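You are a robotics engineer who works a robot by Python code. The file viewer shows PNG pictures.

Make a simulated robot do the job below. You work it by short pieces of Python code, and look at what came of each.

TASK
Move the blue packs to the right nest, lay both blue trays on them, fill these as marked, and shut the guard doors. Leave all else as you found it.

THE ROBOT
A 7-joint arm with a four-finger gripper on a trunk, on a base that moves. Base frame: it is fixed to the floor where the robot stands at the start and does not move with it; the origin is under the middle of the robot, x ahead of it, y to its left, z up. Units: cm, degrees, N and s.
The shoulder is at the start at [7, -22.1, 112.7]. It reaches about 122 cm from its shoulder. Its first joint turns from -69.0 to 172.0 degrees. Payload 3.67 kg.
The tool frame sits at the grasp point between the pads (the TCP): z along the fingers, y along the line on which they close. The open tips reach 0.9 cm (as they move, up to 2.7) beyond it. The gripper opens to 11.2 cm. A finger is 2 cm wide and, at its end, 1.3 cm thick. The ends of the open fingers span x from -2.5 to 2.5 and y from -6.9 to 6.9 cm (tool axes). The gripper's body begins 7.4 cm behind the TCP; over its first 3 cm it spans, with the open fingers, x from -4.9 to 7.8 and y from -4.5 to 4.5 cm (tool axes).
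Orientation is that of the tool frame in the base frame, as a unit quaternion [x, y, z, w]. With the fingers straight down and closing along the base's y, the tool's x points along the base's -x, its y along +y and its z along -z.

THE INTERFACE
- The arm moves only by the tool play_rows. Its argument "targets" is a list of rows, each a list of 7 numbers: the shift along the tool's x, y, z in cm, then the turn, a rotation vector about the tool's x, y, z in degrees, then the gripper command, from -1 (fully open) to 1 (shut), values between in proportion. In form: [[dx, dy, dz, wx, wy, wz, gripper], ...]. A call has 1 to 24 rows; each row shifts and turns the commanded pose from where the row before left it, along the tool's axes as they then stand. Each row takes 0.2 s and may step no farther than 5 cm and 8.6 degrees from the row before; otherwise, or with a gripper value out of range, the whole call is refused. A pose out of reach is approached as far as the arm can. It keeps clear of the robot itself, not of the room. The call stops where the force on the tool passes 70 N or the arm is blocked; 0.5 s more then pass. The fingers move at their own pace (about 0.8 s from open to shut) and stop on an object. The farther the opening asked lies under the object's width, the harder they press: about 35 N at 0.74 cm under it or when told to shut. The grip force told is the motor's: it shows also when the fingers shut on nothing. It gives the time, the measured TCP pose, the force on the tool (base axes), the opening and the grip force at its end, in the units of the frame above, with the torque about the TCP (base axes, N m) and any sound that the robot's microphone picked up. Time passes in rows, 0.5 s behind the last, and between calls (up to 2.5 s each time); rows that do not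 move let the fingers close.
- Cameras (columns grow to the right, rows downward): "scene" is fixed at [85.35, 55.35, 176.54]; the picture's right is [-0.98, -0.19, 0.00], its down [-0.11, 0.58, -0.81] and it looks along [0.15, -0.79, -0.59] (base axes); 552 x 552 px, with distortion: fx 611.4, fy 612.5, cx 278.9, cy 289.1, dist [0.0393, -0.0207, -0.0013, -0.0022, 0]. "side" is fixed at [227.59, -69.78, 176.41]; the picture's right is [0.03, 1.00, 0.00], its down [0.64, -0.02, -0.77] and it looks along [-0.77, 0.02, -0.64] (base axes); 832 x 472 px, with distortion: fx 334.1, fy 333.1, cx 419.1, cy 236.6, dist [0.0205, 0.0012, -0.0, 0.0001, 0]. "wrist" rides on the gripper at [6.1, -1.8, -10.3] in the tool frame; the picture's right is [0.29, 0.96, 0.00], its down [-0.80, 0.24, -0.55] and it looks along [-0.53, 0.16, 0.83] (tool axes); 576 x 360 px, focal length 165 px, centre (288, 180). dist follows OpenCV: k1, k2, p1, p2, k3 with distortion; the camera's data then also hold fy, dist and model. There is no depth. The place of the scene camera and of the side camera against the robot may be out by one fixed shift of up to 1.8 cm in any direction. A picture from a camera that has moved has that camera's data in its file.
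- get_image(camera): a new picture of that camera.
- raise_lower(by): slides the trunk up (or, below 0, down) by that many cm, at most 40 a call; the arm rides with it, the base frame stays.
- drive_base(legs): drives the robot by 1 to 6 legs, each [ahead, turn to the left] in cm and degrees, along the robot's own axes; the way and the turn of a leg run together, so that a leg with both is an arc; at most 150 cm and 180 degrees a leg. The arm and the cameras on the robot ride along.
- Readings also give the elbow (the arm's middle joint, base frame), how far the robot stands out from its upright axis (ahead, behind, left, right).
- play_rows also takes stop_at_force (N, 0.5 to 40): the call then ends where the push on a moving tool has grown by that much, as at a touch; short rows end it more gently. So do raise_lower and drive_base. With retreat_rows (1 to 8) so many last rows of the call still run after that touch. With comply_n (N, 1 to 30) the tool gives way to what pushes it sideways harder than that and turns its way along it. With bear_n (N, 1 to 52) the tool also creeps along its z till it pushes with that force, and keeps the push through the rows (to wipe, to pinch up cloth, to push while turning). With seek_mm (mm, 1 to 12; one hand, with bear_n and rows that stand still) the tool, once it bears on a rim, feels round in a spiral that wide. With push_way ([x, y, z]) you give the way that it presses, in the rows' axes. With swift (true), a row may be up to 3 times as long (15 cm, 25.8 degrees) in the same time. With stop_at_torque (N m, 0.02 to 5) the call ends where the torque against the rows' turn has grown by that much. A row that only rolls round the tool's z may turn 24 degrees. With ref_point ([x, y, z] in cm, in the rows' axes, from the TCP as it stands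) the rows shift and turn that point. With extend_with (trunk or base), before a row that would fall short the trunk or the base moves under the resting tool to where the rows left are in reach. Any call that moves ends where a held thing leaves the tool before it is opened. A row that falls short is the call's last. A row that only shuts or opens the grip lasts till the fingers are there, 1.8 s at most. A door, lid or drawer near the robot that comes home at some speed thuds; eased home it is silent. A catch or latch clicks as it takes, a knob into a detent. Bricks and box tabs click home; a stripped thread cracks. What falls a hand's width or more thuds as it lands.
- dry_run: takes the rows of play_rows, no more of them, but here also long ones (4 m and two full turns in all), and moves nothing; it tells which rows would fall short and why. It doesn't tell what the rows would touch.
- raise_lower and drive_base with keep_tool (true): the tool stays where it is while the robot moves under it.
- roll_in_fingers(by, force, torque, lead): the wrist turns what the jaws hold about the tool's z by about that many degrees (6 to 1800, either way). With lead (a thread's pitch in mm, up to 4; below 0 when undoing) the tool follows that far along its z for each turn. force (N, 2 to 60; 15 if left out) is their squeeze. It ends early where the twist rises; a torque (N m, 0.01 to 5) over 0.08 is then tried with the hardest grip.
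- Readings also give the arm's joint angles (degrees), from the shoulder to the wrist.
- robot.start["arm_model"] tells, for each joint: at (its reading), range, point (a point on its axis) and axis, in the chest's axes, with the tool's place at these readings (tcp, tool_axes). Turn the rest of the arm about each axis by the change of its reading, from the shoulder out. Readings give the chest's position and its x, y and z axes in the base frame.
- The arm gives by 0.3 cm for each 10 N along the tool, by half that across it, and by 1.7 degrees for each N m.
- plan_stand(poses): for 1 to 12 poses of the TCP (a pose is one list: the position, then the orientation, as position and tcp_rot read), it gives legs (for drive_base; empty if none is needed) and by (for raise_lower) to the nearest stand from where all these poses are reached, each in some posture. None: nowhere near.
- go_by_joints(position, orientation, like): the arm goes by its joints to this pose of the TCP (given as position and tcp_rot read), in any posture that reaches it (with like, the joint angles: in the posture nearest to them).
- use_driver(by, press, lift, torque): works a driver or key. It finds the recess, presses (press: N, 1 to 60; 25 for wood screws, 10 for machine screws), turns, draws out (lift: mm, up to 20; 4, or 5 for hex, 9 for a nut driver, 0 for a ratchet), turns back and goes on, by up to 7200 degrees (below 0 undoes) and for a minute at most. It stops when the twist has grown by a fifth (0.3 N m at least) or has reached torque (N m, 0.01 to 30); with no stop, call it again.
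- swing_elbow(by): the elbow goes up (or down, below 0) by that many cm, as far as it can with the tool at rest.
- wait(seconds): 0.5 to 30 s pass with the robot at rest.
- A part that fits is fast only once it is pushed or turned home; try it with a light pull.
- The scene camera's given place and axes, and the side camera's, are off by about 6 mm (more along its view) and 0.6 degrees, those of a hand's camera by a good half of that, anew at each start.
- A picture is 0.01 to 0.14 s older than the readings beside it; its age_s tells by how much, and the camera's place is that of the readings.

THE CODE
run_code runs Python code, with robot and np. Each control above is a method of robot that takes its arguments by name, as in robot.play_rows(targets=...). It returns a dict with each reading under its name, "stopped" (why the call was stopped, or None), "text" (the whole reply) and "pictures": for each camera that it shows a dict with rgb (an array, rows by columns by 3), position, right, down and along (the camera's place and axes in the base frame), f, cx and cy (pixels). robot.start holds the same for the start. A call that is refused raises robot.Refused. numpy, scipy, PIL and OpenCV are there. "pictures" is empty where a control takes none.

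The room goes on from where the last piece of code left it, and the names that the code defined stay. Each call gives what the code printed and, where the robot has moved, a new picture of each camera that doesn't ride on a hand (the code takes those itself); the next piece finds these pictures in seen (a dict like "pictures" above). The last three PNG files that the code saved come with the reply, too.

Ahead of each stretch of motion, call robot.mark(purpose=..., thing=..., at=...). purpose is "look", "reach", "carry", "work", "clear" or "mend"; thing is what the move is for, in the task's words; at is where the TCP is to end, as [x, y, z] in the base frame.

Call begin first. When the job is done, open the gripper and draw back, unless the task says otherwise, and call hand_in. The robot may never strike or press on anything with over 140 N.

Request:
begin()

```text
The code runs in /workdir/runs/start0.
clock: 0.0
position: [53.2, 8.14, 137.39]
tcp_rot: [0.0, 1.0, 0.001, 0.0]
wrist_force: [-0.3, 0.4, -0.4]
moment: [-0.01, -0.04, 0.03]
finger_gap: 11.2
finger_force: 0.2
joint angles: [169.6, 6.5, 44.4, 96.0, -12.0, -81.2, 45.4]
elbow: [19.17, -25.66, 163.24]
trunk travel left (down, up): [-57.5, 26.5]
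robot x, y, heading: [0.11, -0.02, 0.1]
stands out: [59.2, 28.0, 30.0, 33.8]
chest position: [0.03, -0.12, 112.75]
chest axes: [[1.0, 0.0, -0.0001], [0.0, 1.0, 0.0002], [0.0001, -0.0002, 1.0]]
at 0 s; pictures: scene, side
```

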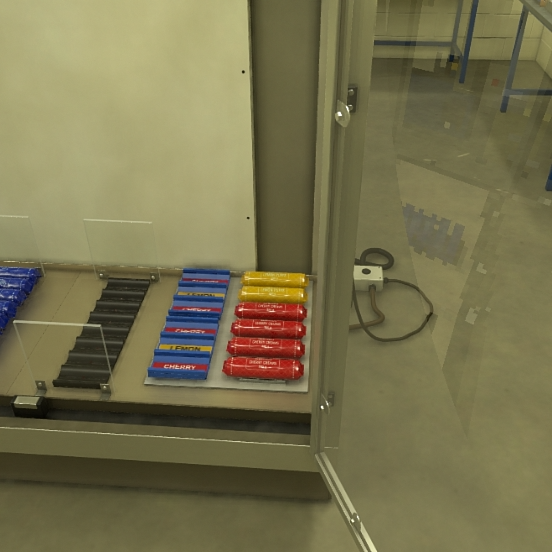

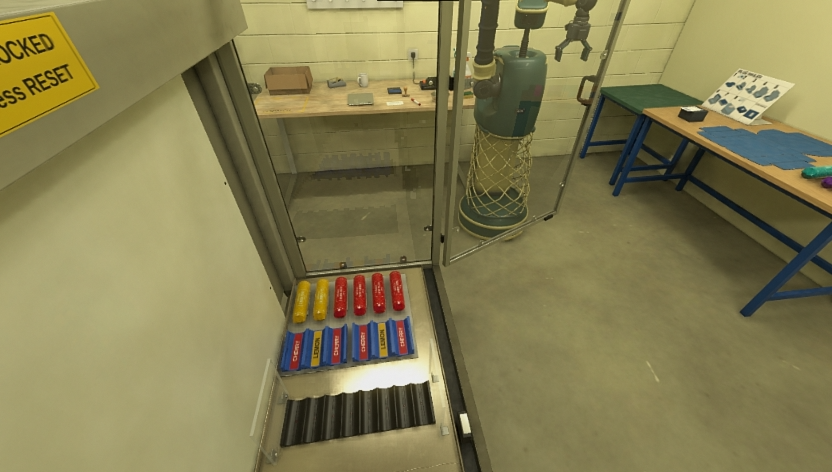

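```python
from PIL import Image
import cv2, json
print(robot.start.keys())
for k,v in robot.start.items():
    if k not in('pictures','text'): print(k, v)
for c,p in robot.start['pictures'].items():
    print(c, {k:v for k,v in p.items() if k!='rgb'})
def save(img,name,scale=1,box=None):
    a=img
    if box: a=a[box[1]:box[3],box[0]:box[2]]
    a=cv2.resize(a,None,fx=scale,fy=scale,interpolation=cv2.INTER_CUBIC)
    Image.fromarray(a).save(name)
S0=robot.start['pictures']
save(S0['scene']['rgb'],'scene.png',2)
save(S0['side']['rgb'],'side.png',2)
w=robot.get_image(camera='wrist')
print(w['text'])
save(w['pictures']['wrist']['rgb'],'wrist.png',2)
```

```text
dict_keys(['stopped', 'text', 'clock', 'position', 'tcp_rot', 'wrist_force', 'moment', 'finger_gap', 'finger_force', 'joint angles', 'elbow', 'trunk travel left (down, up)', 'robot x, y, heading', 'stands out', 'chest position', 'chest axes', 'pictures', 'arm_model'])
stopped None
clock 0.0
position [53.2, 8.14, 137.39]
tcp_rot [0.0, 1.0, 0.001, 0.0]
wrist_force [-0.3, 0.4, -0.4]
moment [-0.01, -0.04, 0.03]
finger_gap 11.2
finger_force 0.2
joint angles [169.6, 6.5, 44.4, 96.0, -12.0, -81.2, 45.4]
elbow [19.17, -25.66, 163.24]
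trunk travel left (down, up) [-57.5, 26.5]
robot x, y, heading [0.11, -0.02, 0.1]
stands out [59.2, 28.0, 30.0, 33.8]
chest position [0.03, -0.12, 112.75]
chest axes [[1.0, 0.0, -0.0001], [0.0, 1.0, 0.0002], [0.0001, -0.0002, 1.0]]
arm_model {'at': [169.6, 6.53, 44.42, 95.98, -12.05, -81.24, 45.38], 'range': [[-66.0, 170.0], [-23.0, 147.0], [-147.0, 147.0], [2.0, 144.0], [-164.0, 164.0], [-115.0, 115.0], [-172.0, 172.0]], 'point': [[6.99, -13.6, 0.01], [6.99, -22.13, 0.01], [9.78, -23.9, 15.26], [18.93, -25.49, 50.64], [30.52, -14.83, 51.84], [53.18, 8.13, 46.87], [53.18, 8.13, 41.37]], 'axis': [[0.0, -1.0, 0.0002], [0.9836, 0.0, -0.1805], [0.1793, -0.1136, 0.9772], [-0.6738, 0.7096, 0.2061], [0.6942, 0.7034, -0.1523], [0.7118, -0.7024, 0.0002], [0.0001, -0.0002, -1.0]], 'slides': [False, False, False, False, False, False, False], 'tcp': [53.18, 8.12, 24.72], 'tool_axes': [[-1.0, 0.0001, -0.0001], [0.0001, 1.0, -0.0002], [0.0001, -0.0002, -1.0]]}
scene {'position': array([ 85.35,  55.35, 176.54]), 'right': array([-0.9822, -0.1876,  0.    ]), 'down': array([-0.1105,  0.5786, -0.8081]), 'along': array([ 0.1516, -0.7937, -0.5891]), 'f': 611.4, 'cx': 278.9, 'cy': 289.1, 'fy': 612.5, 'dist': array([ 0.0393, -0.0207, -0.0013, -0.0022,  0.    ]), 'model': 'radial', 'age_s': 0.1}
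wrist {'position': array([ 47.17,   6.13, 147.69]), 'right': array([-0.2875,  0.9577, -0.0012]), 'down': array([0.7972, 0.2401, 0.5541]), 'along': array([ 0.5309,  0.1583, -0.8325]), 'f': 165.4, 'cx': 288.0, 'cy': 180.0, 'age_s': 0.019}
side {'position': array([227.59, -69.78, 176.41]), 'right': array([0.0304, 0.9995, 0.    ]), 'down': array([ 0.6429, -0.0196, -0.7657]), 'along': array([-0.7654,  0.0233, -0.6432]), 'f': 334.1, 'cx': 419.1, 'cy': 236.6, 'fy': 333.1, 'dist': array([ 0.0205,  0.0012, -0.    ,  0.0001,  0.    ]), 'model': 'radial', 'age_s': 0.104}
taken
at 0 s; pictures: scene.png, side.png, wrist.png
```

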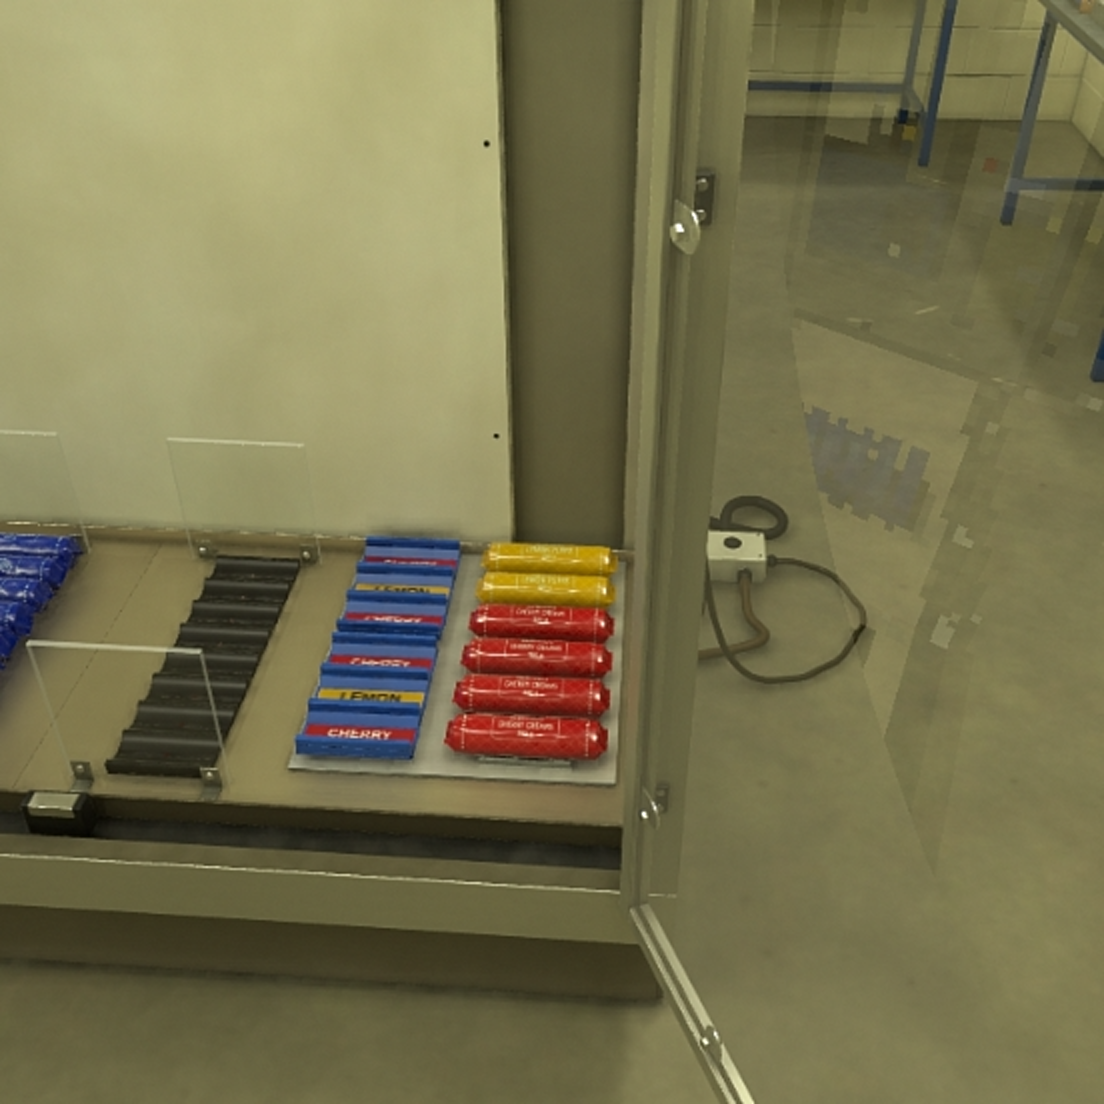

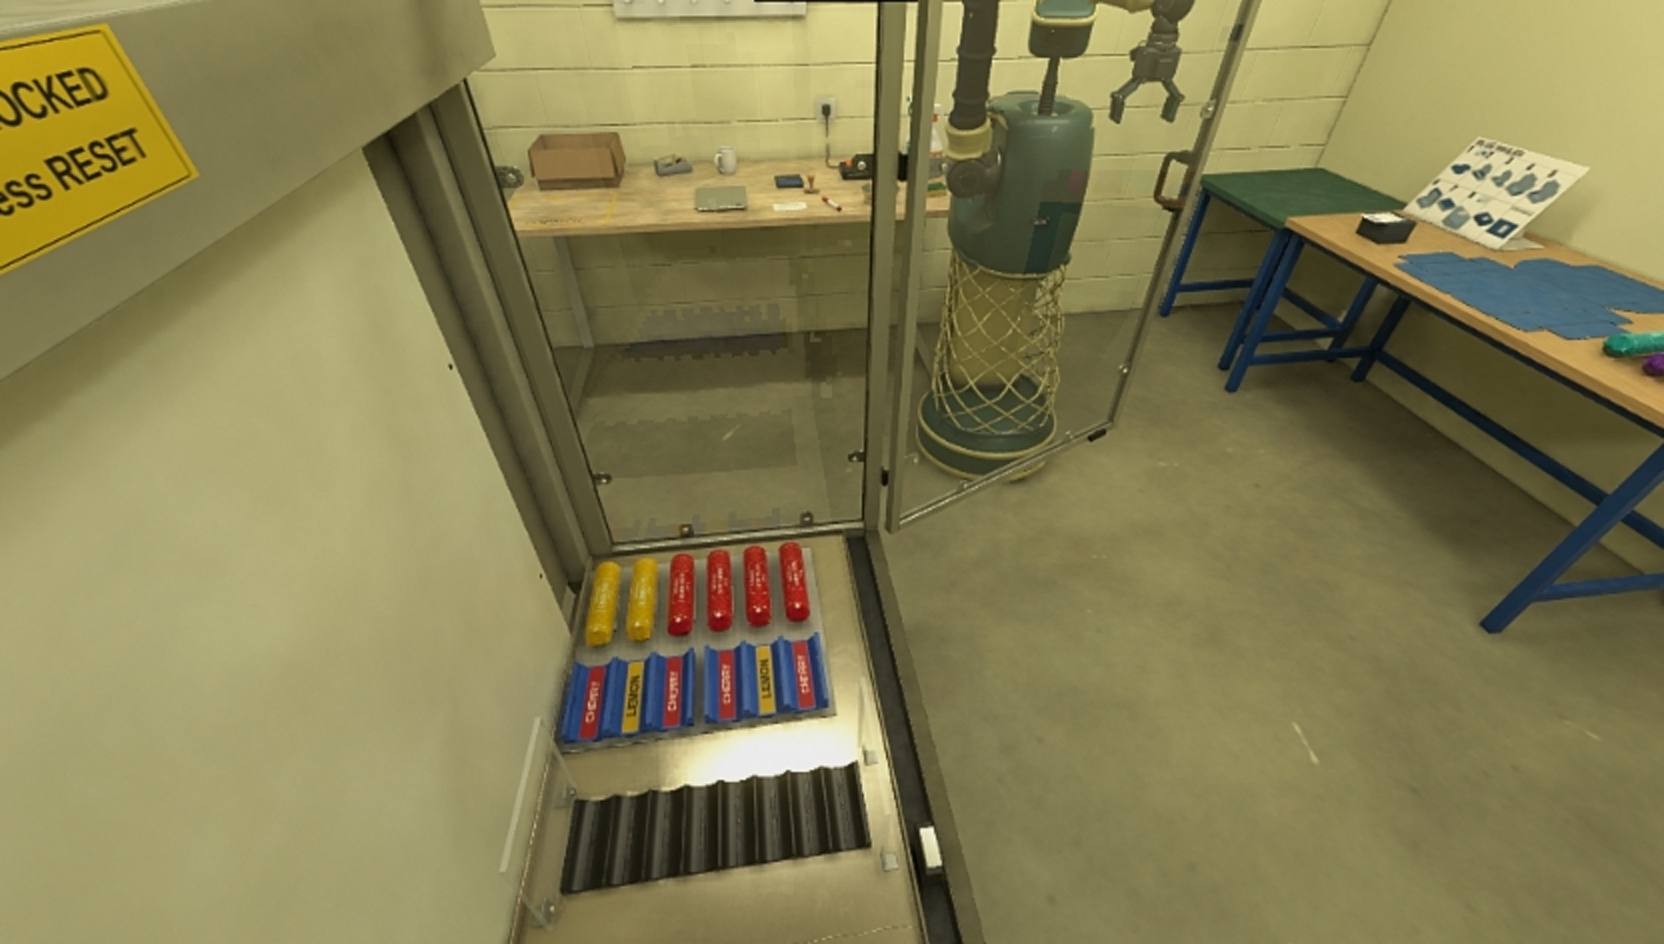

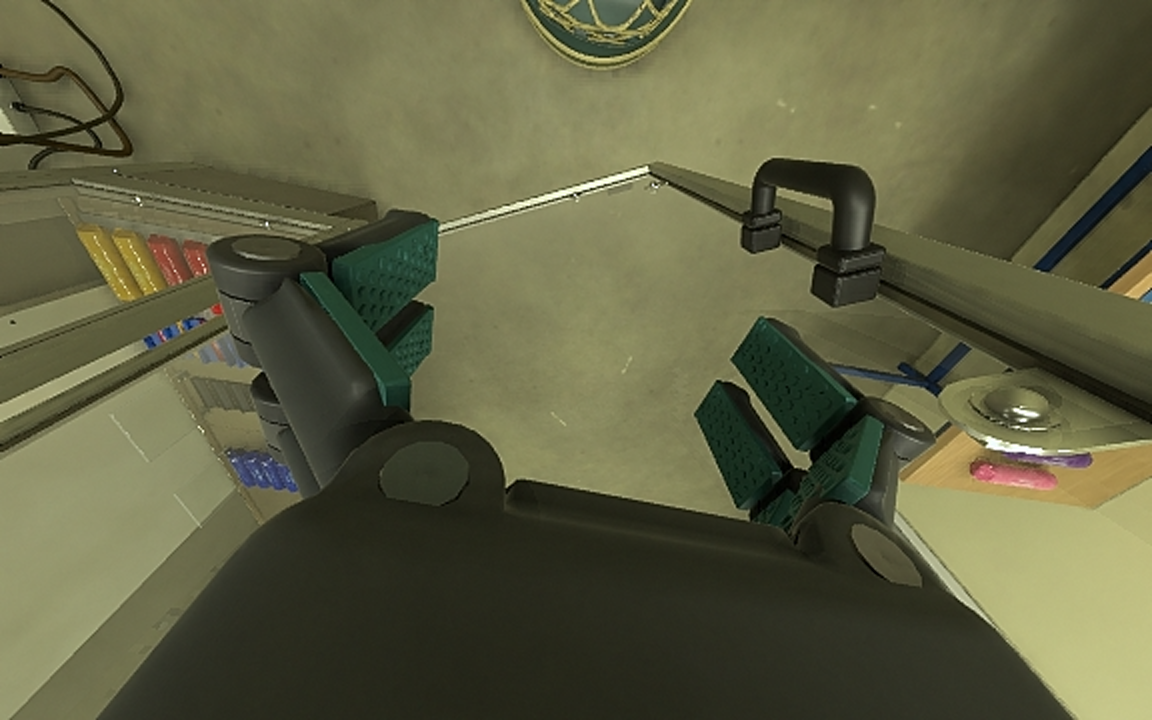

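```python
from scipy.spatial.transform import Rotation as Rot
from scipy.optimize import least_squares
def Kd(p):
    K=np.array([[p['f'],0,p['cx']],[0,p.get('fy',p['f']),p['cy']],[0,0,1.]])
    d=np.array(p.get('dist',np.zeros(5)),float)
    return K,d
def Rc(p): return np.array([p['right'],p['down'],p['along']],float)
def ray(p,u,v):
    K,d=Kd(p)
    n=cv2.undistortPoints(np.array([[[u,v]]],float),K,d)[0,0]
    r=Rc(p).T@np.array([n[0],n[1],1.]); return np.array(p['position'],float), r/np.linalg.norm(r)
def proj(p,X):
    K,d=Kd(p); X=np.atleast_2d(np.array(X,float))
    c=(X-np.array(p['position']))@Rc(p).T
    uv,_=cv2.projectPoints(c,np.zeros(3),np.zeros(3),K,d)
    return uv[:,0,:]
def onplane(p,u,v,val,ax=2):
    o,r=ray(p,u,v); return o+r*(val-o[ax])/r[ax]
def tri(obs):
    A=np.zeros((3,3));b=np.zeros(3);rs=[]
    for p,u,v in obs:
        o,r=ray(p,u,v); M=np.eye(3)-np.outer(r,r); A+=M;b+=M@o; rs.append((o,M))
    X=np.linalg.solve(A,b)
    return X.round(2),[round(float(np.linalg.norm(M@(X-o))),2) for o,M in rs]
from PIL import ImageDraw
def zoom(p,name,box,scale,step=10,pts=None,gain=1.0):
    img=p['rgb'] if isinstance(p,dict) else p
    a=img[box[1]:box[3],box[0]:box[2]]
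    if gain!=1: a=(255*(a/255.)**(1/gain)).astype(np.uint8)
    a=cv2.resize(a,None,fx=scale,fy=scale,interpolation=cv2.INTER_CUBIC)
    im=Image.fromarray(a); d=ImageDraw.Draw(im)
    for u in range((box[0]//step+1)*step,box[2],step):
        x=(u-box[0]+.5)*scale; d.line([x,0,x,8],fill=(255,0,255)); d.text((x-8,9),str(u),fill=(255,0,255))
    for v in range((box[1]//step+1)*step,box[3],step):
        y=(v-box[1]+.5)*scale; d.line([0,y,8,y],fill=(255,0,255)); d.text((10,y-5),str(v),fill=(255,0,255))
    if pts is not None:
        for u,v in pts:
            x=(u-box[0]+.5)*scale;y=(v-box[1]+.5)*scale
            d.ellipse([x-2,y-2,x+2,y+2],fill=(0,255,255))
    im.save(name)
sc=S0['scene'];sd=S0['side'];w0=w['pictures']['wrist']
zoom(sc,'a.png',(130,250,330,410),6)
zoom(sd,'b.png',(240,250,480,472),5)
zoom(sc,'c.png',(0,200,180,430),5)
```

```text
at 0 s; pictures: a.png, b.png, c.png
```

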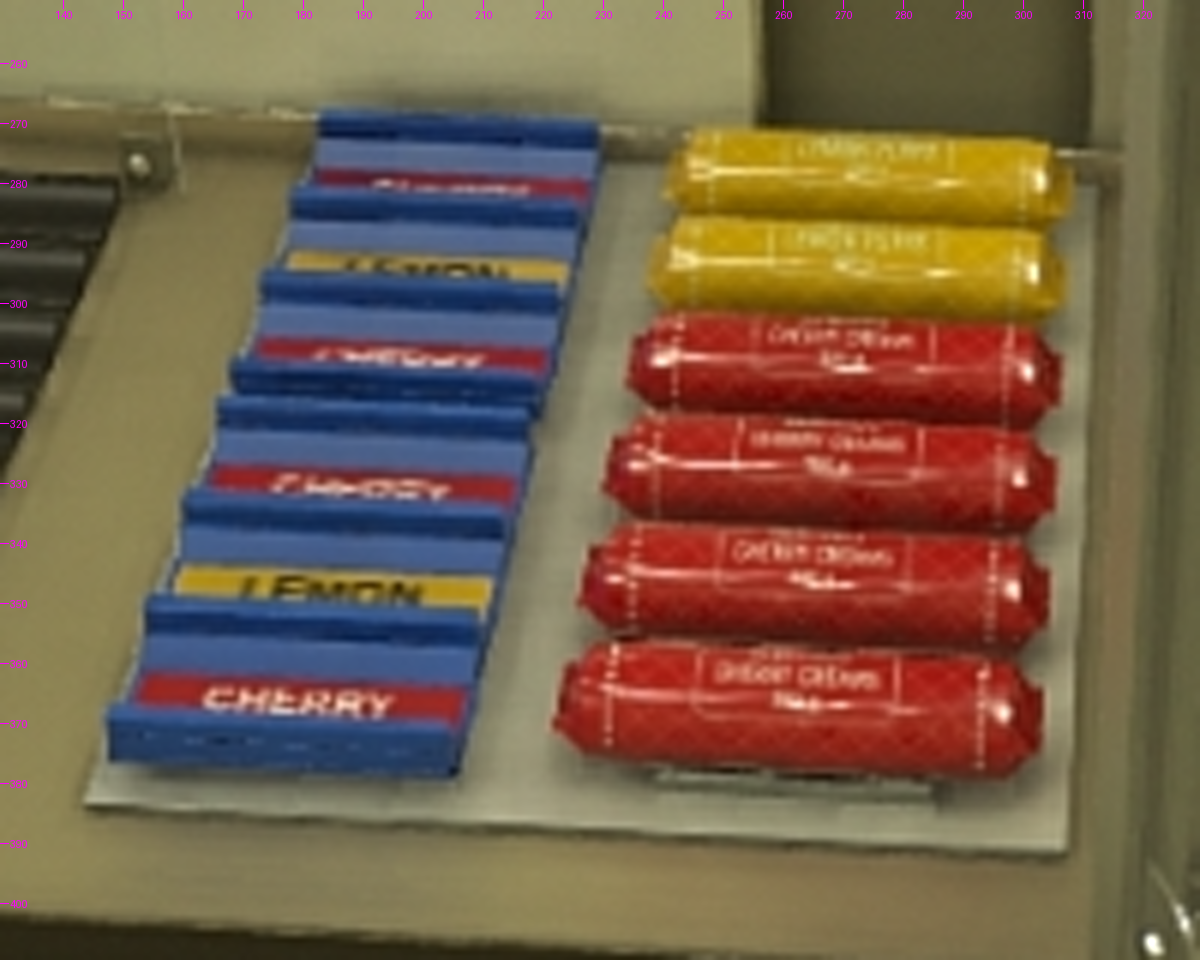

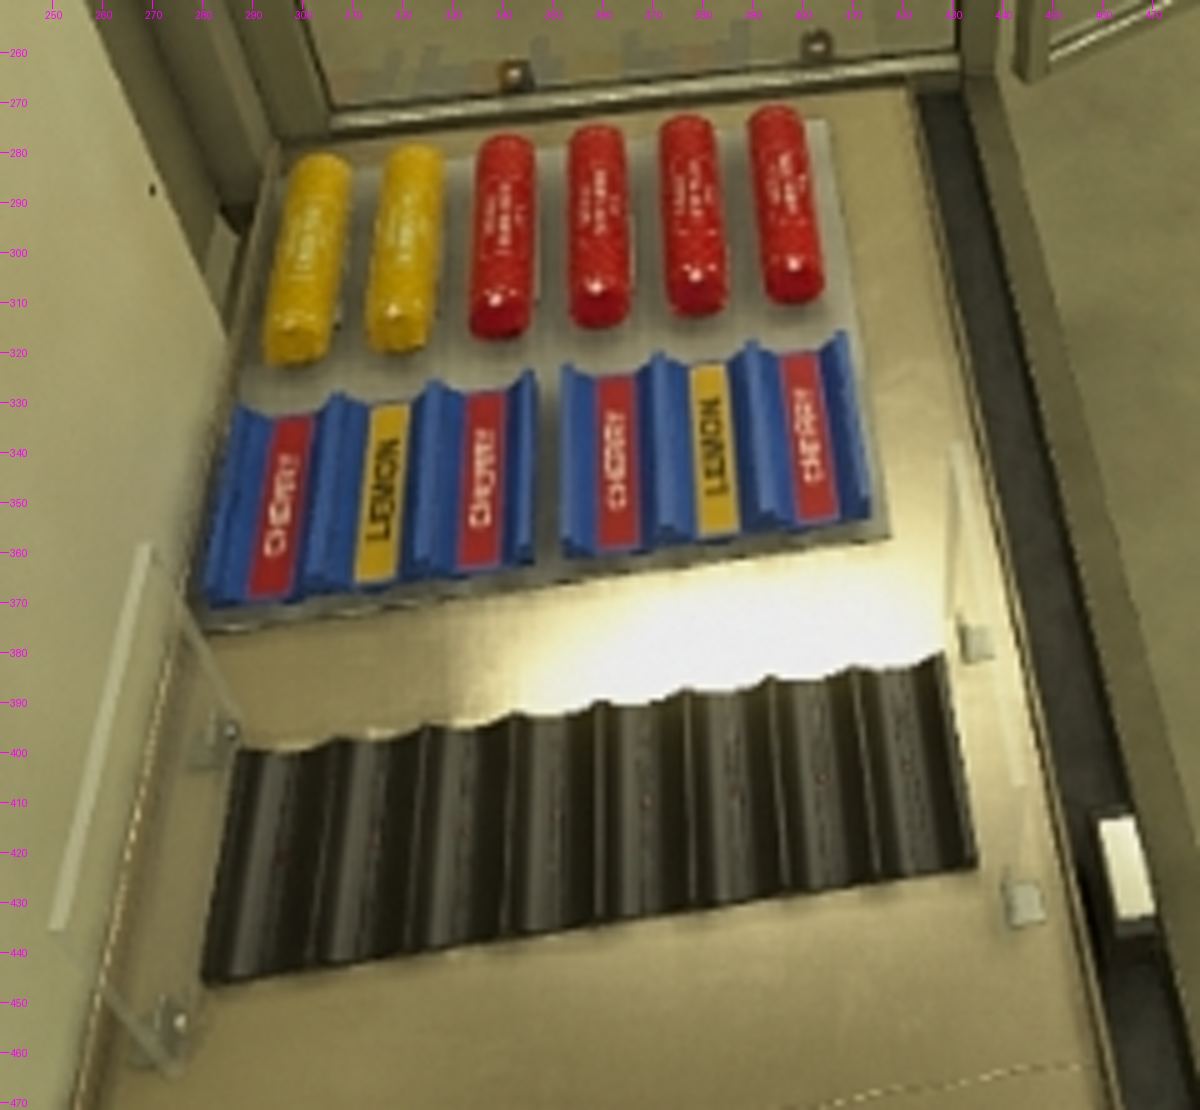

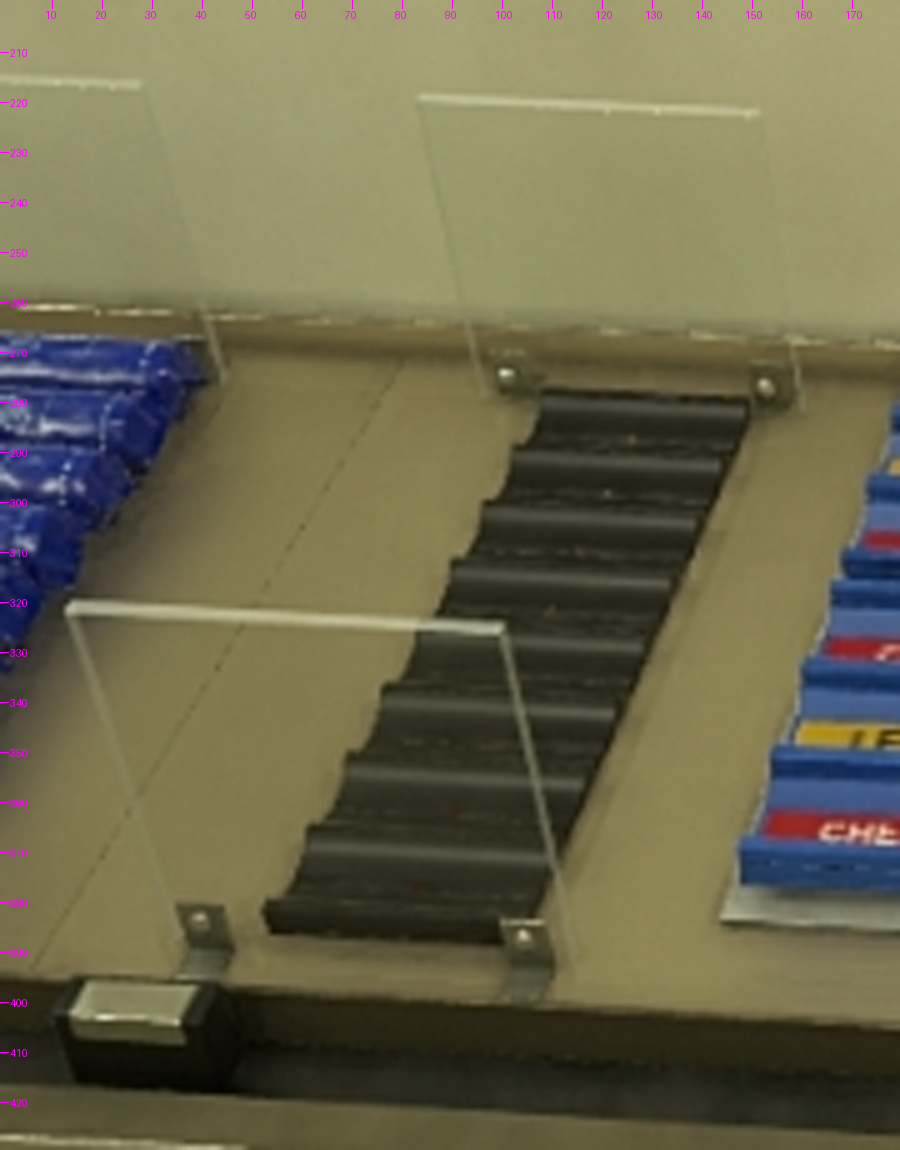

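```python
pairs={'board FL':((143.5,383.5),(417.5,357)),'board FR':((307,391.5),(404.5,273.5)),
'nest FL':((53.5,386),(434.5,423)),'nest BL':((107.5,278),(280,443)),'nest BR':((149,279),(287,399)),'nest FR':((107,381),(428,380)),
'bplate TL':((83,219),(250.5,435.5)),'bplate TR':((151,222),(269,358.5)),'bolt L':((101,274.5),(275.5,454)),'bolt R':((152.5,277),(285.5,395.5)),
'screw lo':((248,218),(270,287.5)),'screw hi':((243,72),(225,183)),
'tray1 FL top':((147.5,367.5),(413,351)),'tray1 FR top':((206.5,370),(408,316)),'tray2 BL top':((182.5,267.5),(280.5,365)),'tray2 BR top':((229,270),(287,330)),
'latch':((24,400),(464,423)),'fplate TR':((100,325),(431,338))}
for k,(a,b) in pairs.items(): print(k,*tri([(sc,*a),(sd,*b)]))
zoom(sd,'a.png',(400,0,660,290),4,step=20)
zoom(sc,'b.png',(280,300,460,552),4,step=20)
zoom(w0,'c.png',(0,60,576,300),3,step=20)
```

```text
board FL [150.66 -68.09  43.86] [0.05, 0.05]
board FR [101.37 -73.79  44.15] [0.13, 0.13]
nest FL [177.04 -62.52  43.44] [0.04, 0.04]
nest BL [ 182.71 -116.52   45.57] [0.41, 0.41]
nest BR [ 167.51 -118.48   45.58] [0.15, 0.15]
nest FR [161.24 -64.7   45.63] [0.7, 0.7]
bplate TL [ 188.3  -117.4    69.16] [0.04, 0.04]
bplate TR [ 164.21 -119.74   69.29] [0.01, 0.01]
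bolt L [ 185.83 -117.24   45.92] [0.02, 0.02]
bolt R [ 166.38 -119.24   46.09] [0.14, 0.14]
screw lo [ 131.68 -129.41   69.21] [0.18, 0.18]
screw hi [ 131.62 -129.35  119.75] [0.21, 0.21]
tray1 FL top [150.   -70.27  48.18] [0.37, 0.37]
tray1 FR top [132.13 -72.29  48.39] [0.37, 0.37]
tray2 BL top [ 155.67 -123.29   49.22] [0.35, 0.35]
tray2 BR top [ 138.63 -125.59   48.64] [0.21, 0.21]
latch [179.25 -52.05  47.99] [0.29, 0.29]
fplate TR [157.98 -63.36  69.36] [0.07, 0.07]
at 0 s; pictures: a.png, b.png, c.png
```

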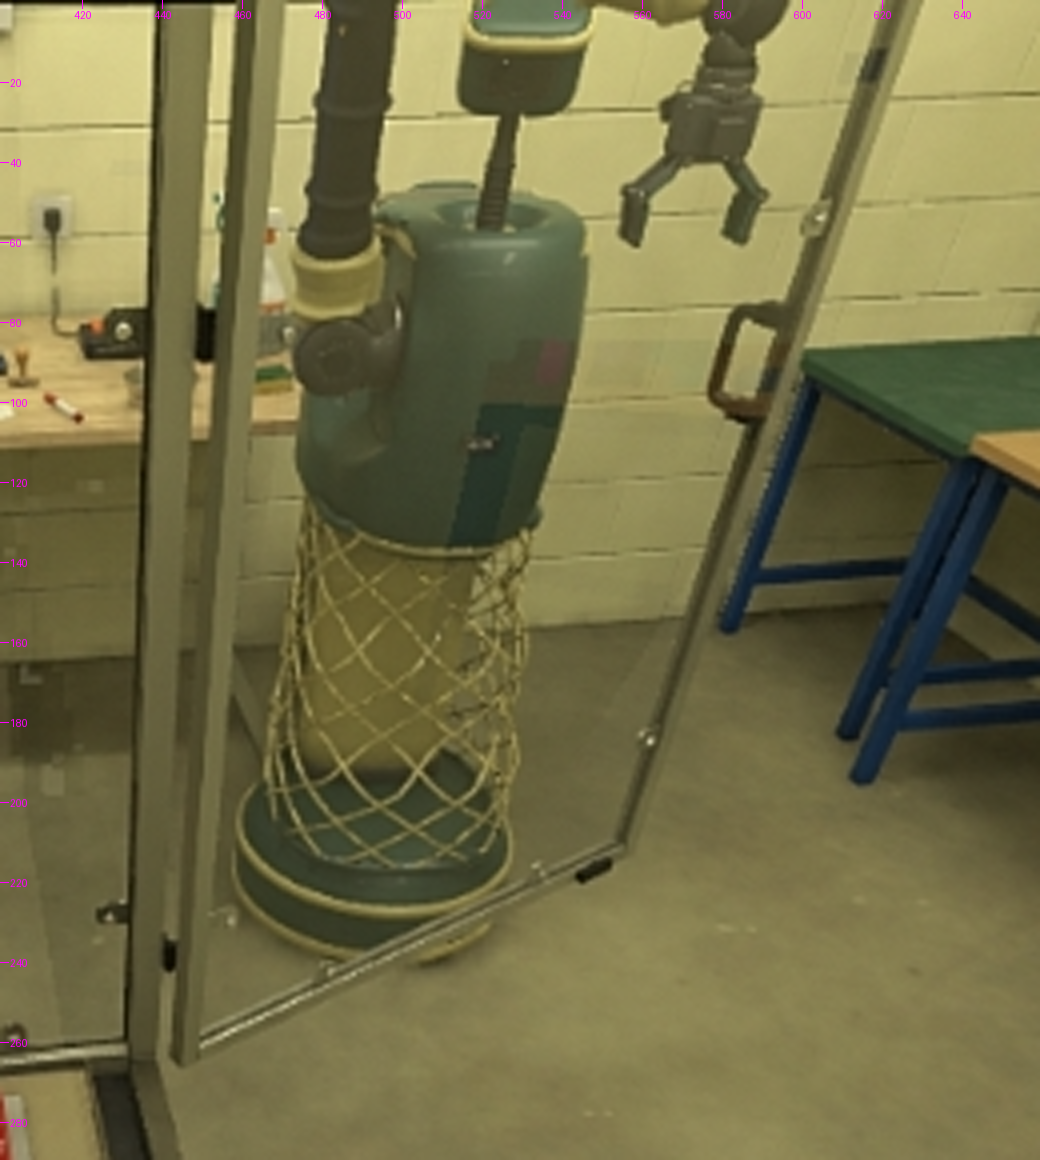

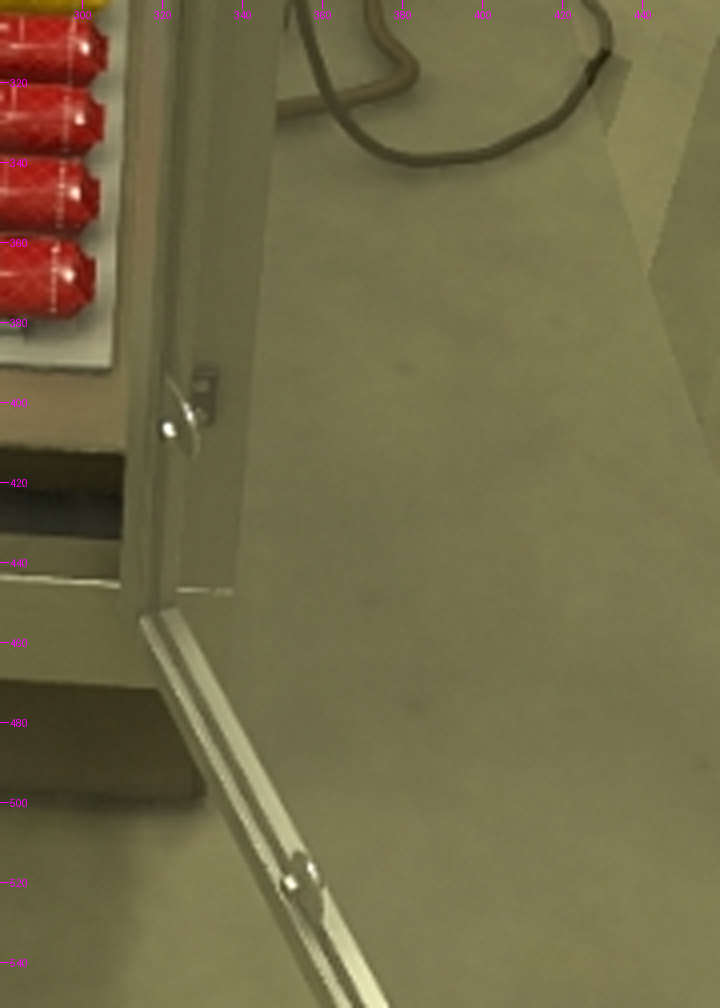

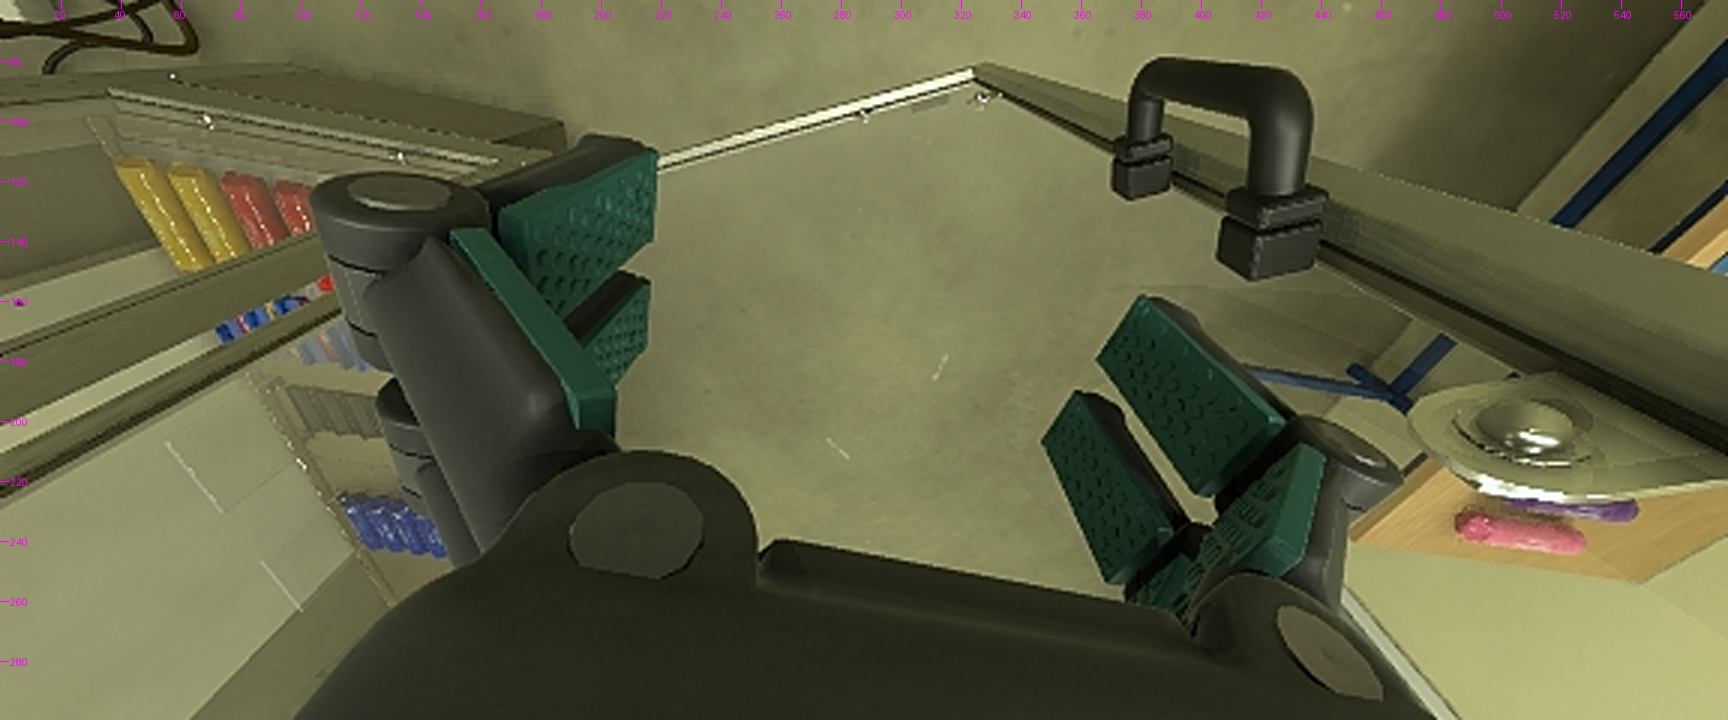

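```python
for k,o in {'door bot free':[(sd,555,211),(w0,325,83)],'handle top':[(sd,584,78),(w0,428,91)],'handle bot':[(sd,578,99),(w0,385,85)],
 'door bot hinge':[(sd,447,262),(sc,318,453)],'bolt up':[(sd,603,54),(w0,510,204)],'bolt lo':[(sd,561,184),(w0,326,92)],
 'bb1':[(sd,481,242),(sc,353,520)],'bb2':[(sd,533.5,217),(w0,288,98)],'hinge lo':[(sd,442,238),(sc,331,398)],'hinge hi':[(sd,451,83),(sc,353,98)]}.items(): print(k,*tri(o))
for k,uv in {'g leg':(582,157),'g leg2':(611,184),'leg3':(615,195),'leg4':(745,315),'leg5':(680,190),'wall':(560,154),'wall2':(300,170),'base front':(488,238),'base left':(528,212),'base right':(458,212)}.items(): print(k,onplane(sd,*uv,0).round(1))
for z in (72,75,80,90):
  print(z,[onplane(sd,*uv,z).round(0) for uv in [(601,88),(643,109),(831,212),(258,117),(470,106)]])
print('mach base',onplane(sc,331,499,0),onplane(sc,0,480,0))
zoom(sd,'a.png',(560,0,832,340),3,step=20)
zoom(sd,'b.png',(0,0,300,300),3,step=20)
```

```text
door bot free [47.12 26.8  44.93] [0.11, 0.11]
handle top [ 44.61  20.87 127.51] [0.19, 0.19]
handle bot [ 44.54  21.26 117.06] [0.33, 0.33]
door bot hinge [ 94.94 -50.22  46.04] [0.01, 0.01]
bolt up [ 50.21  23.42 139.19] [0.28, 0.28]
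bolt lo [50.01 23.79 67.65] [0.14, 0.14]
bb1 [ 83.91 -29.62  50.4 ] [0.33, 0.33]
bb2 [58.97  8.9  49.  ] [0.79, 0.79]
hinge lo [ 93.11 -53.92  62.65] [0.52, 0.52]
hinge hi [ 92.75 -53.61 139.38] [0.16, 0.16]
g leg [-117.8  126.1   -0. ]
g leg2 [-58.6 131.3   0. ]
leg3 [-38.6 125.6   0. ]
leg4 [101.  139.7   0. ]
leg5 [-45.1 191.6   0. ]
wall [-126.3  104.    -0. ]
wall2 [ -97.6 -187.7    0. ]
base front [21.2 -7.2  0. ]
base left [-13.8  35.4   0. ]
base right [-15.8 -27.4   0. ]
72 [array([-126.,  125.,   72.]), array([-64., 135.,  72.]), array([ 90., 146.,  72.]), array([ -57., -196.,   72.]), array([-79., -14.,  72.])]
75 [array([-116.,  120.,   75.]), array([-56., 129.,  75.]), array([ 94., 140.,  75.]), array([ -49., -193.,   75.]), array([-71., -16.,  75.])]
80 [array([-99., 110.,  80.]), array([-42., 119.,  80.]), array([101., 130.,  80.]), array([ -35., -186.,   80.]), array([-56., -19.,  80.])]
90 [array([-65.,  92.,  90.]), array([-14.,  99.,  90.]), array([114., 109.,  90.]), array([  -8., -174.,   90.]), array([-27., -24.,  90.])]
mach base [ 91.50138307 -69.51004705   0.        ] [203.25184422 -56.3609643    0.        ]
at 0 s; pictures: a.png, b.png
```

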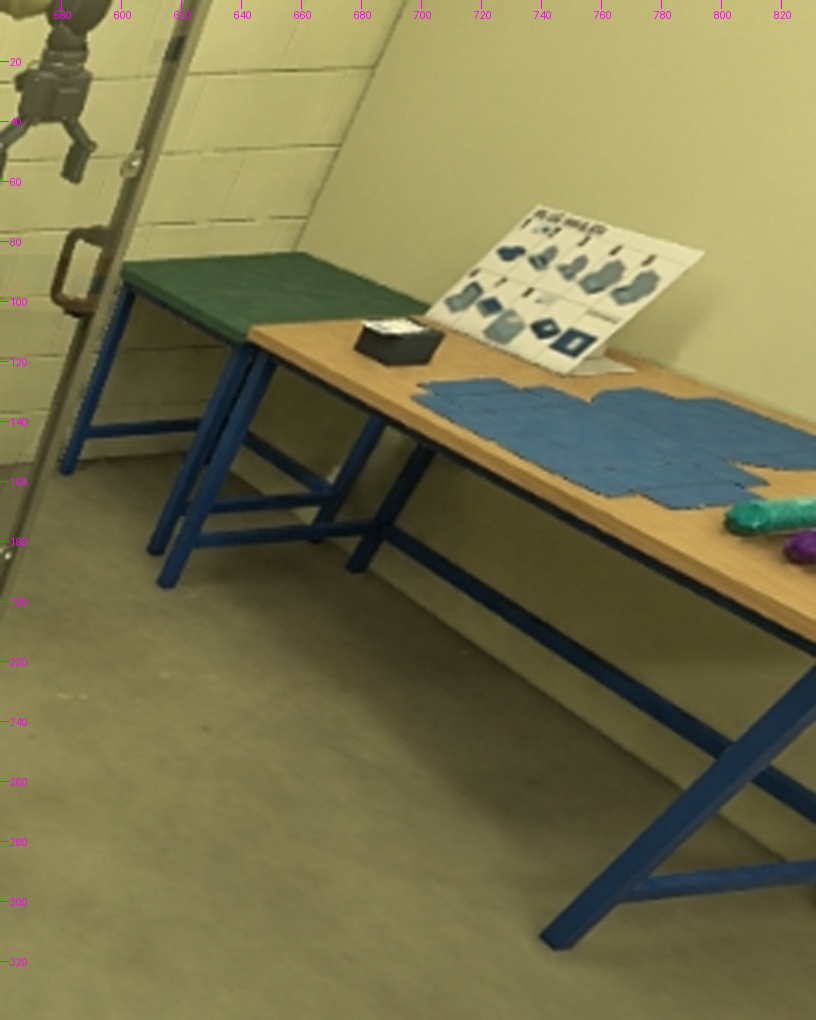

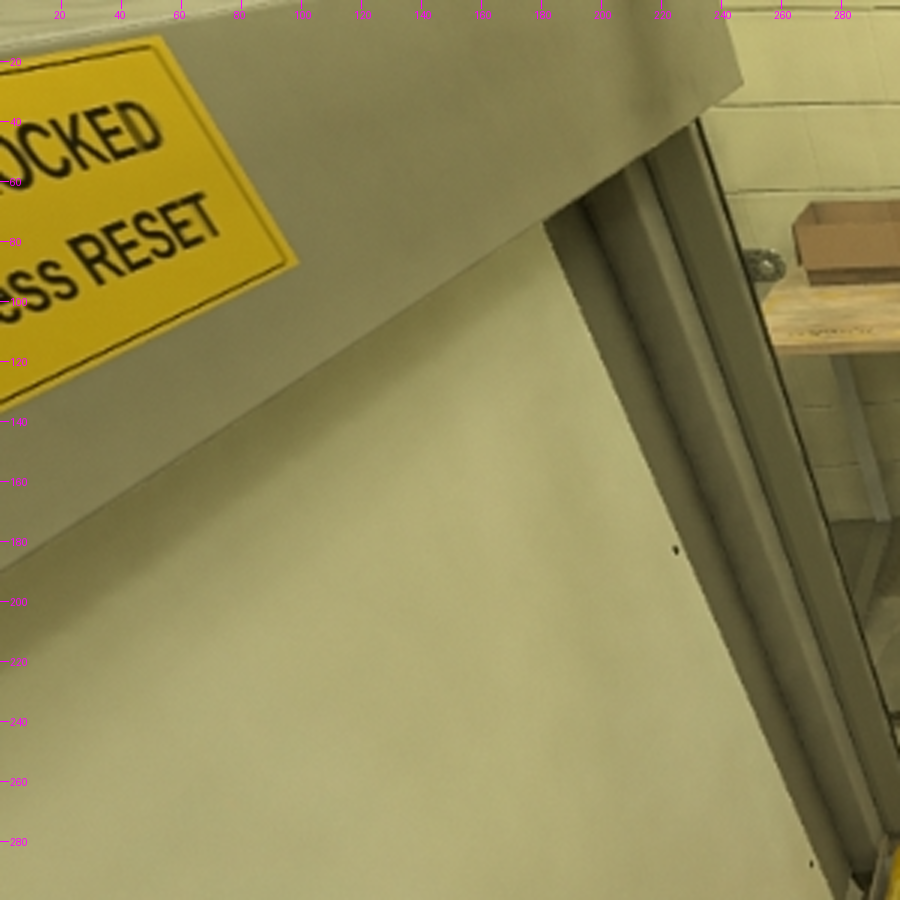

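```python
AM=robot.start['arm_model']
TH=np.radians(6.2)
RM=Rot.from_euler('z',TH).as_matrix()
def M2W(p): return RM@np.array(p,float)
def W2M(p): return RM.T@np.array(p,float)
AX=np.array(AM['axis']);AX/=np.linalg.norm(AX,axis=1)[:,None];PT=np.array(AM['point']);Q0=np.array(AM['at']);RNG=np.array(AM['range'])
def fk(q):
    R=np.eye(3);t=np.zeros(3);pts=[]
    for i in range(7):
        pts.append(R@PT[i]+t)
        Ri=Rot.from_rotvec(AX[i]*np.radians(q[i]-Q0[i])).as_matrix()
        t=R@(PT[i]-Ri@PT[i])+t;R=R@Ri
    return R@np.array(AM['tcp'])+t,R@np.array(AM['tool_axes']).T,np.array(pts)
p,R,pts=fk(np.array([0,0,0,0,0,0,0.]));print(p,R,pts.round(1))
print('upper',np.linalg.norm(PT[3]-PT[1]),'fore',np.linalg.norm(PT[5]-PT[3]))
print('left plate TR',W2M(onplane(sc,28,216.5,69.2)))
for uv in [(38,272),(33,283),(26,295),(16,309),(6,322)]: print(W2M(onplane(sc,*uv,47.5)).round(1))
print('sill top front',[W2M(onplane(sc,*uv,44)).round(1) for uv in [(0,427),(308,444),(0,417),(308,434),(0,394),(308,412)]])
print('sill side',[W2M(onplane(sd,*uv,44)).round(1) for uv in [(493,471),(440,270),(480,471),(432,268),(461,471),(421,268)]])
print('header',[W2M(onplane(sd,*uv,140)).round(1) for uv in [(247,28),(0,190),(182,72)]])
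for ang in (70,90,110,120):
    e=M2W([272.5-93*np.cos(np.radians(ang)),-63.5+93*np.sin(np.radians(ang)),45]); print(ang,e,proj(w0,e))
zoom(sd,'a.png',(340,0,500,60),6,step=20)
zoom(w0,'b.png',(40,150,200,300),6,step=20)
```

```text
[   6.99758794  -22.16360075 -122.13750969] [[-9.99999984e-01  2.05021612e-04 -1.00187280e-04]
 [ 2.05065563e-04  9.99999975e-01 -2.39084885e-04]
 [ 1.00158251e-04 -2.39115422e-04 -9.99999991e-01]] [[   7.   -13.6    0. ]
 [   7.   -22.1    0. ]
 [   7.   -22.1  -15.6]
 [   3.3  -22.1  -52. ]
 [   7.   -22.1  -67.3]
 [   7.   -22.2 -100. ]
 [   7.   -22.2 -105.5]]
upper 52.12724911214863 fore 48.141248425856176
left plate TR [ 194.13888041 -136.94955478   69.2       ]
[ 194.6 -134.1   47.5]
[ 193.6 -127.1   47.5]
[ 193.1 -119.9   47.5]
[ 193.2 -111.9   47.5]
[ 193.5 -104.9   47.5]
sill top front [array([177.6, -64.1,  44. ]), array([ 91.8, -64.6,  44. ]), array([179.3, -67.7,  44. ]), array([ 91.9, -68.1,  44. ]), array([183.3, -76.3,  44. ]), array([ 92.2, -76.2,  44. ])]
sill side [array([186.6, -64.6,  44. ]), array([ 92.6, -64.7,  44. ]), array([186.1, -68.9,  44. ]), array([ 90.4, -68.8,  44. ]), array([185.2, -75.2,  44. ]), array([ 89.6, -74.9,  44. ])]
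header [array([ -42.9, -167.3,  140. ]), array([ 150.4, -167.2,  140. ]), array([  61.9, -167. ,  140. ])]
70 [236.70405246  49.7462666   45.        ] [[277.20583236 269.69203978]]
90 [267.72015669  58.75727787  45.        ] [[277.89627737 283.17021254]]
110 [299.94770832  56.61672625  45.        ] [[270.42036408 293.86136953]]
120 [315.29380933  51.39248733  45.        ] [[264.3412672  298.04231359]]
at 0 s; pictures: a.png, b.png
```

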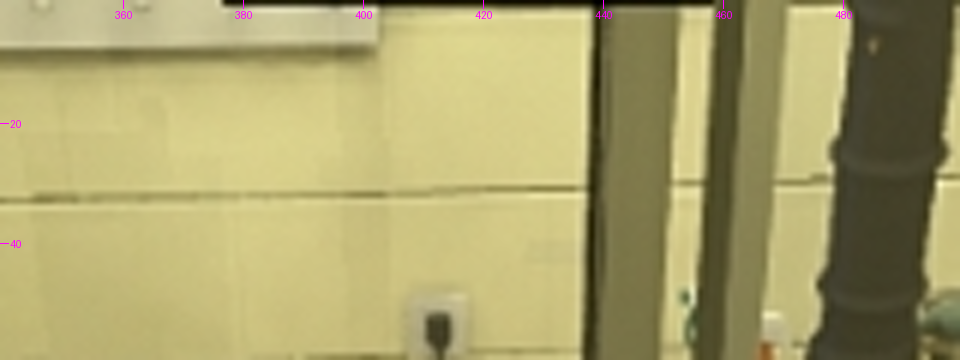

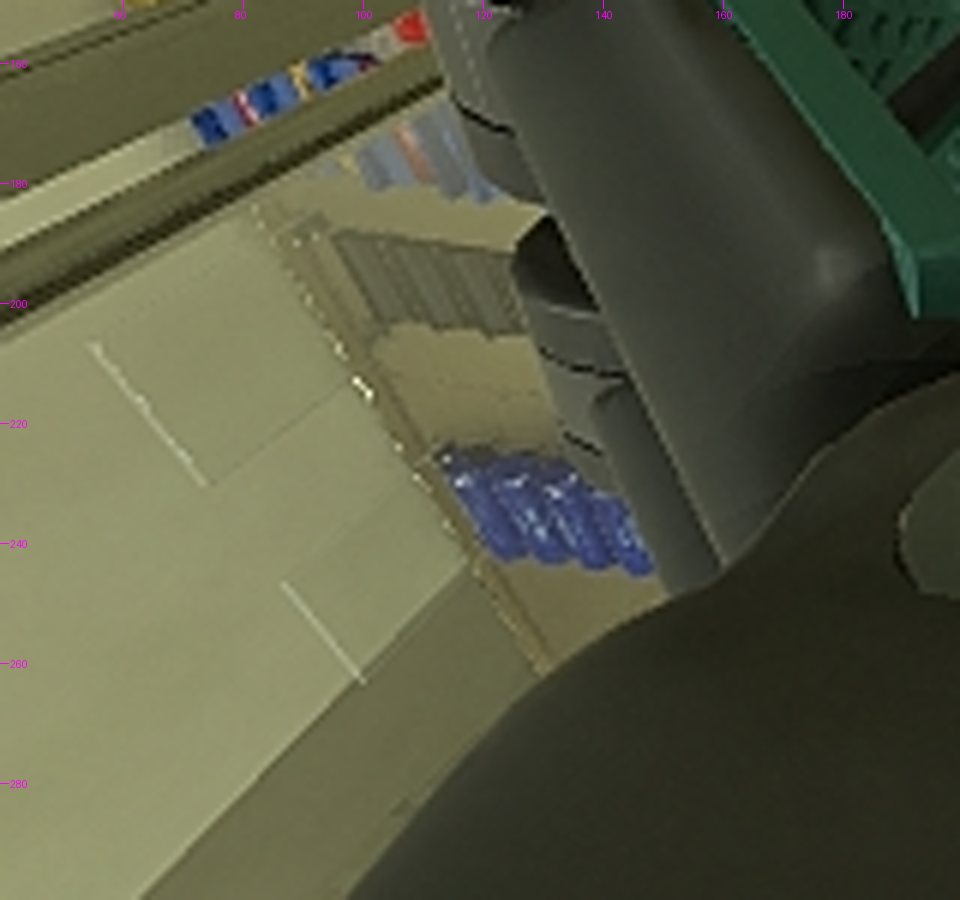

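```python
from scipy.spatial.transform import Slerp
LAST=dict(robot.start)
def upd(r):
    global LAST
    if 'position' in r: LAST=r
    return r
def cur(): return np.array(LAST['position'],float),Rot.from_quat(LAST['tcp_rot'])
def rel_rows(p0,R0,poses):
    rows=[];p,R=np.array(p0,float),R0
    for (p1,R1,g) in poses:
        d=R.inv().apply(np.array(p1)-p);wv=np.degrees((R.inv()*R1).as_rotvec())
        rows.append([*map(float,d),*map(float,wv),float(g)]);p,R=np.array(p1,float),R1
    return rows
RD=Rot.from_quat([0,1,0,0])
p0,R0=cur()
r=robot.dry_run(targets=rel_rows(p0,R0,[([39,4,138],RD,-1),([42,-25,125],RD,-1),([35,-62,100],RD,-1),([30,-100,85],RD,-1),([30,-100,70],RD,-1),([30,-100,80],RD,-1),([-15,-100,80],RD,-1),([-15,-100,70],RD,-1),([-15,-55,80],RD,-1),([-15,-55,70],RD,-1),([30,-55,70],RD,-1)]))
print(r)
```

```text
{'stopped': None, 'text': 'every row is in reach', 'every row is in reach': '', 'pictures': {}}
at 0 s; pictures: scene, side
```

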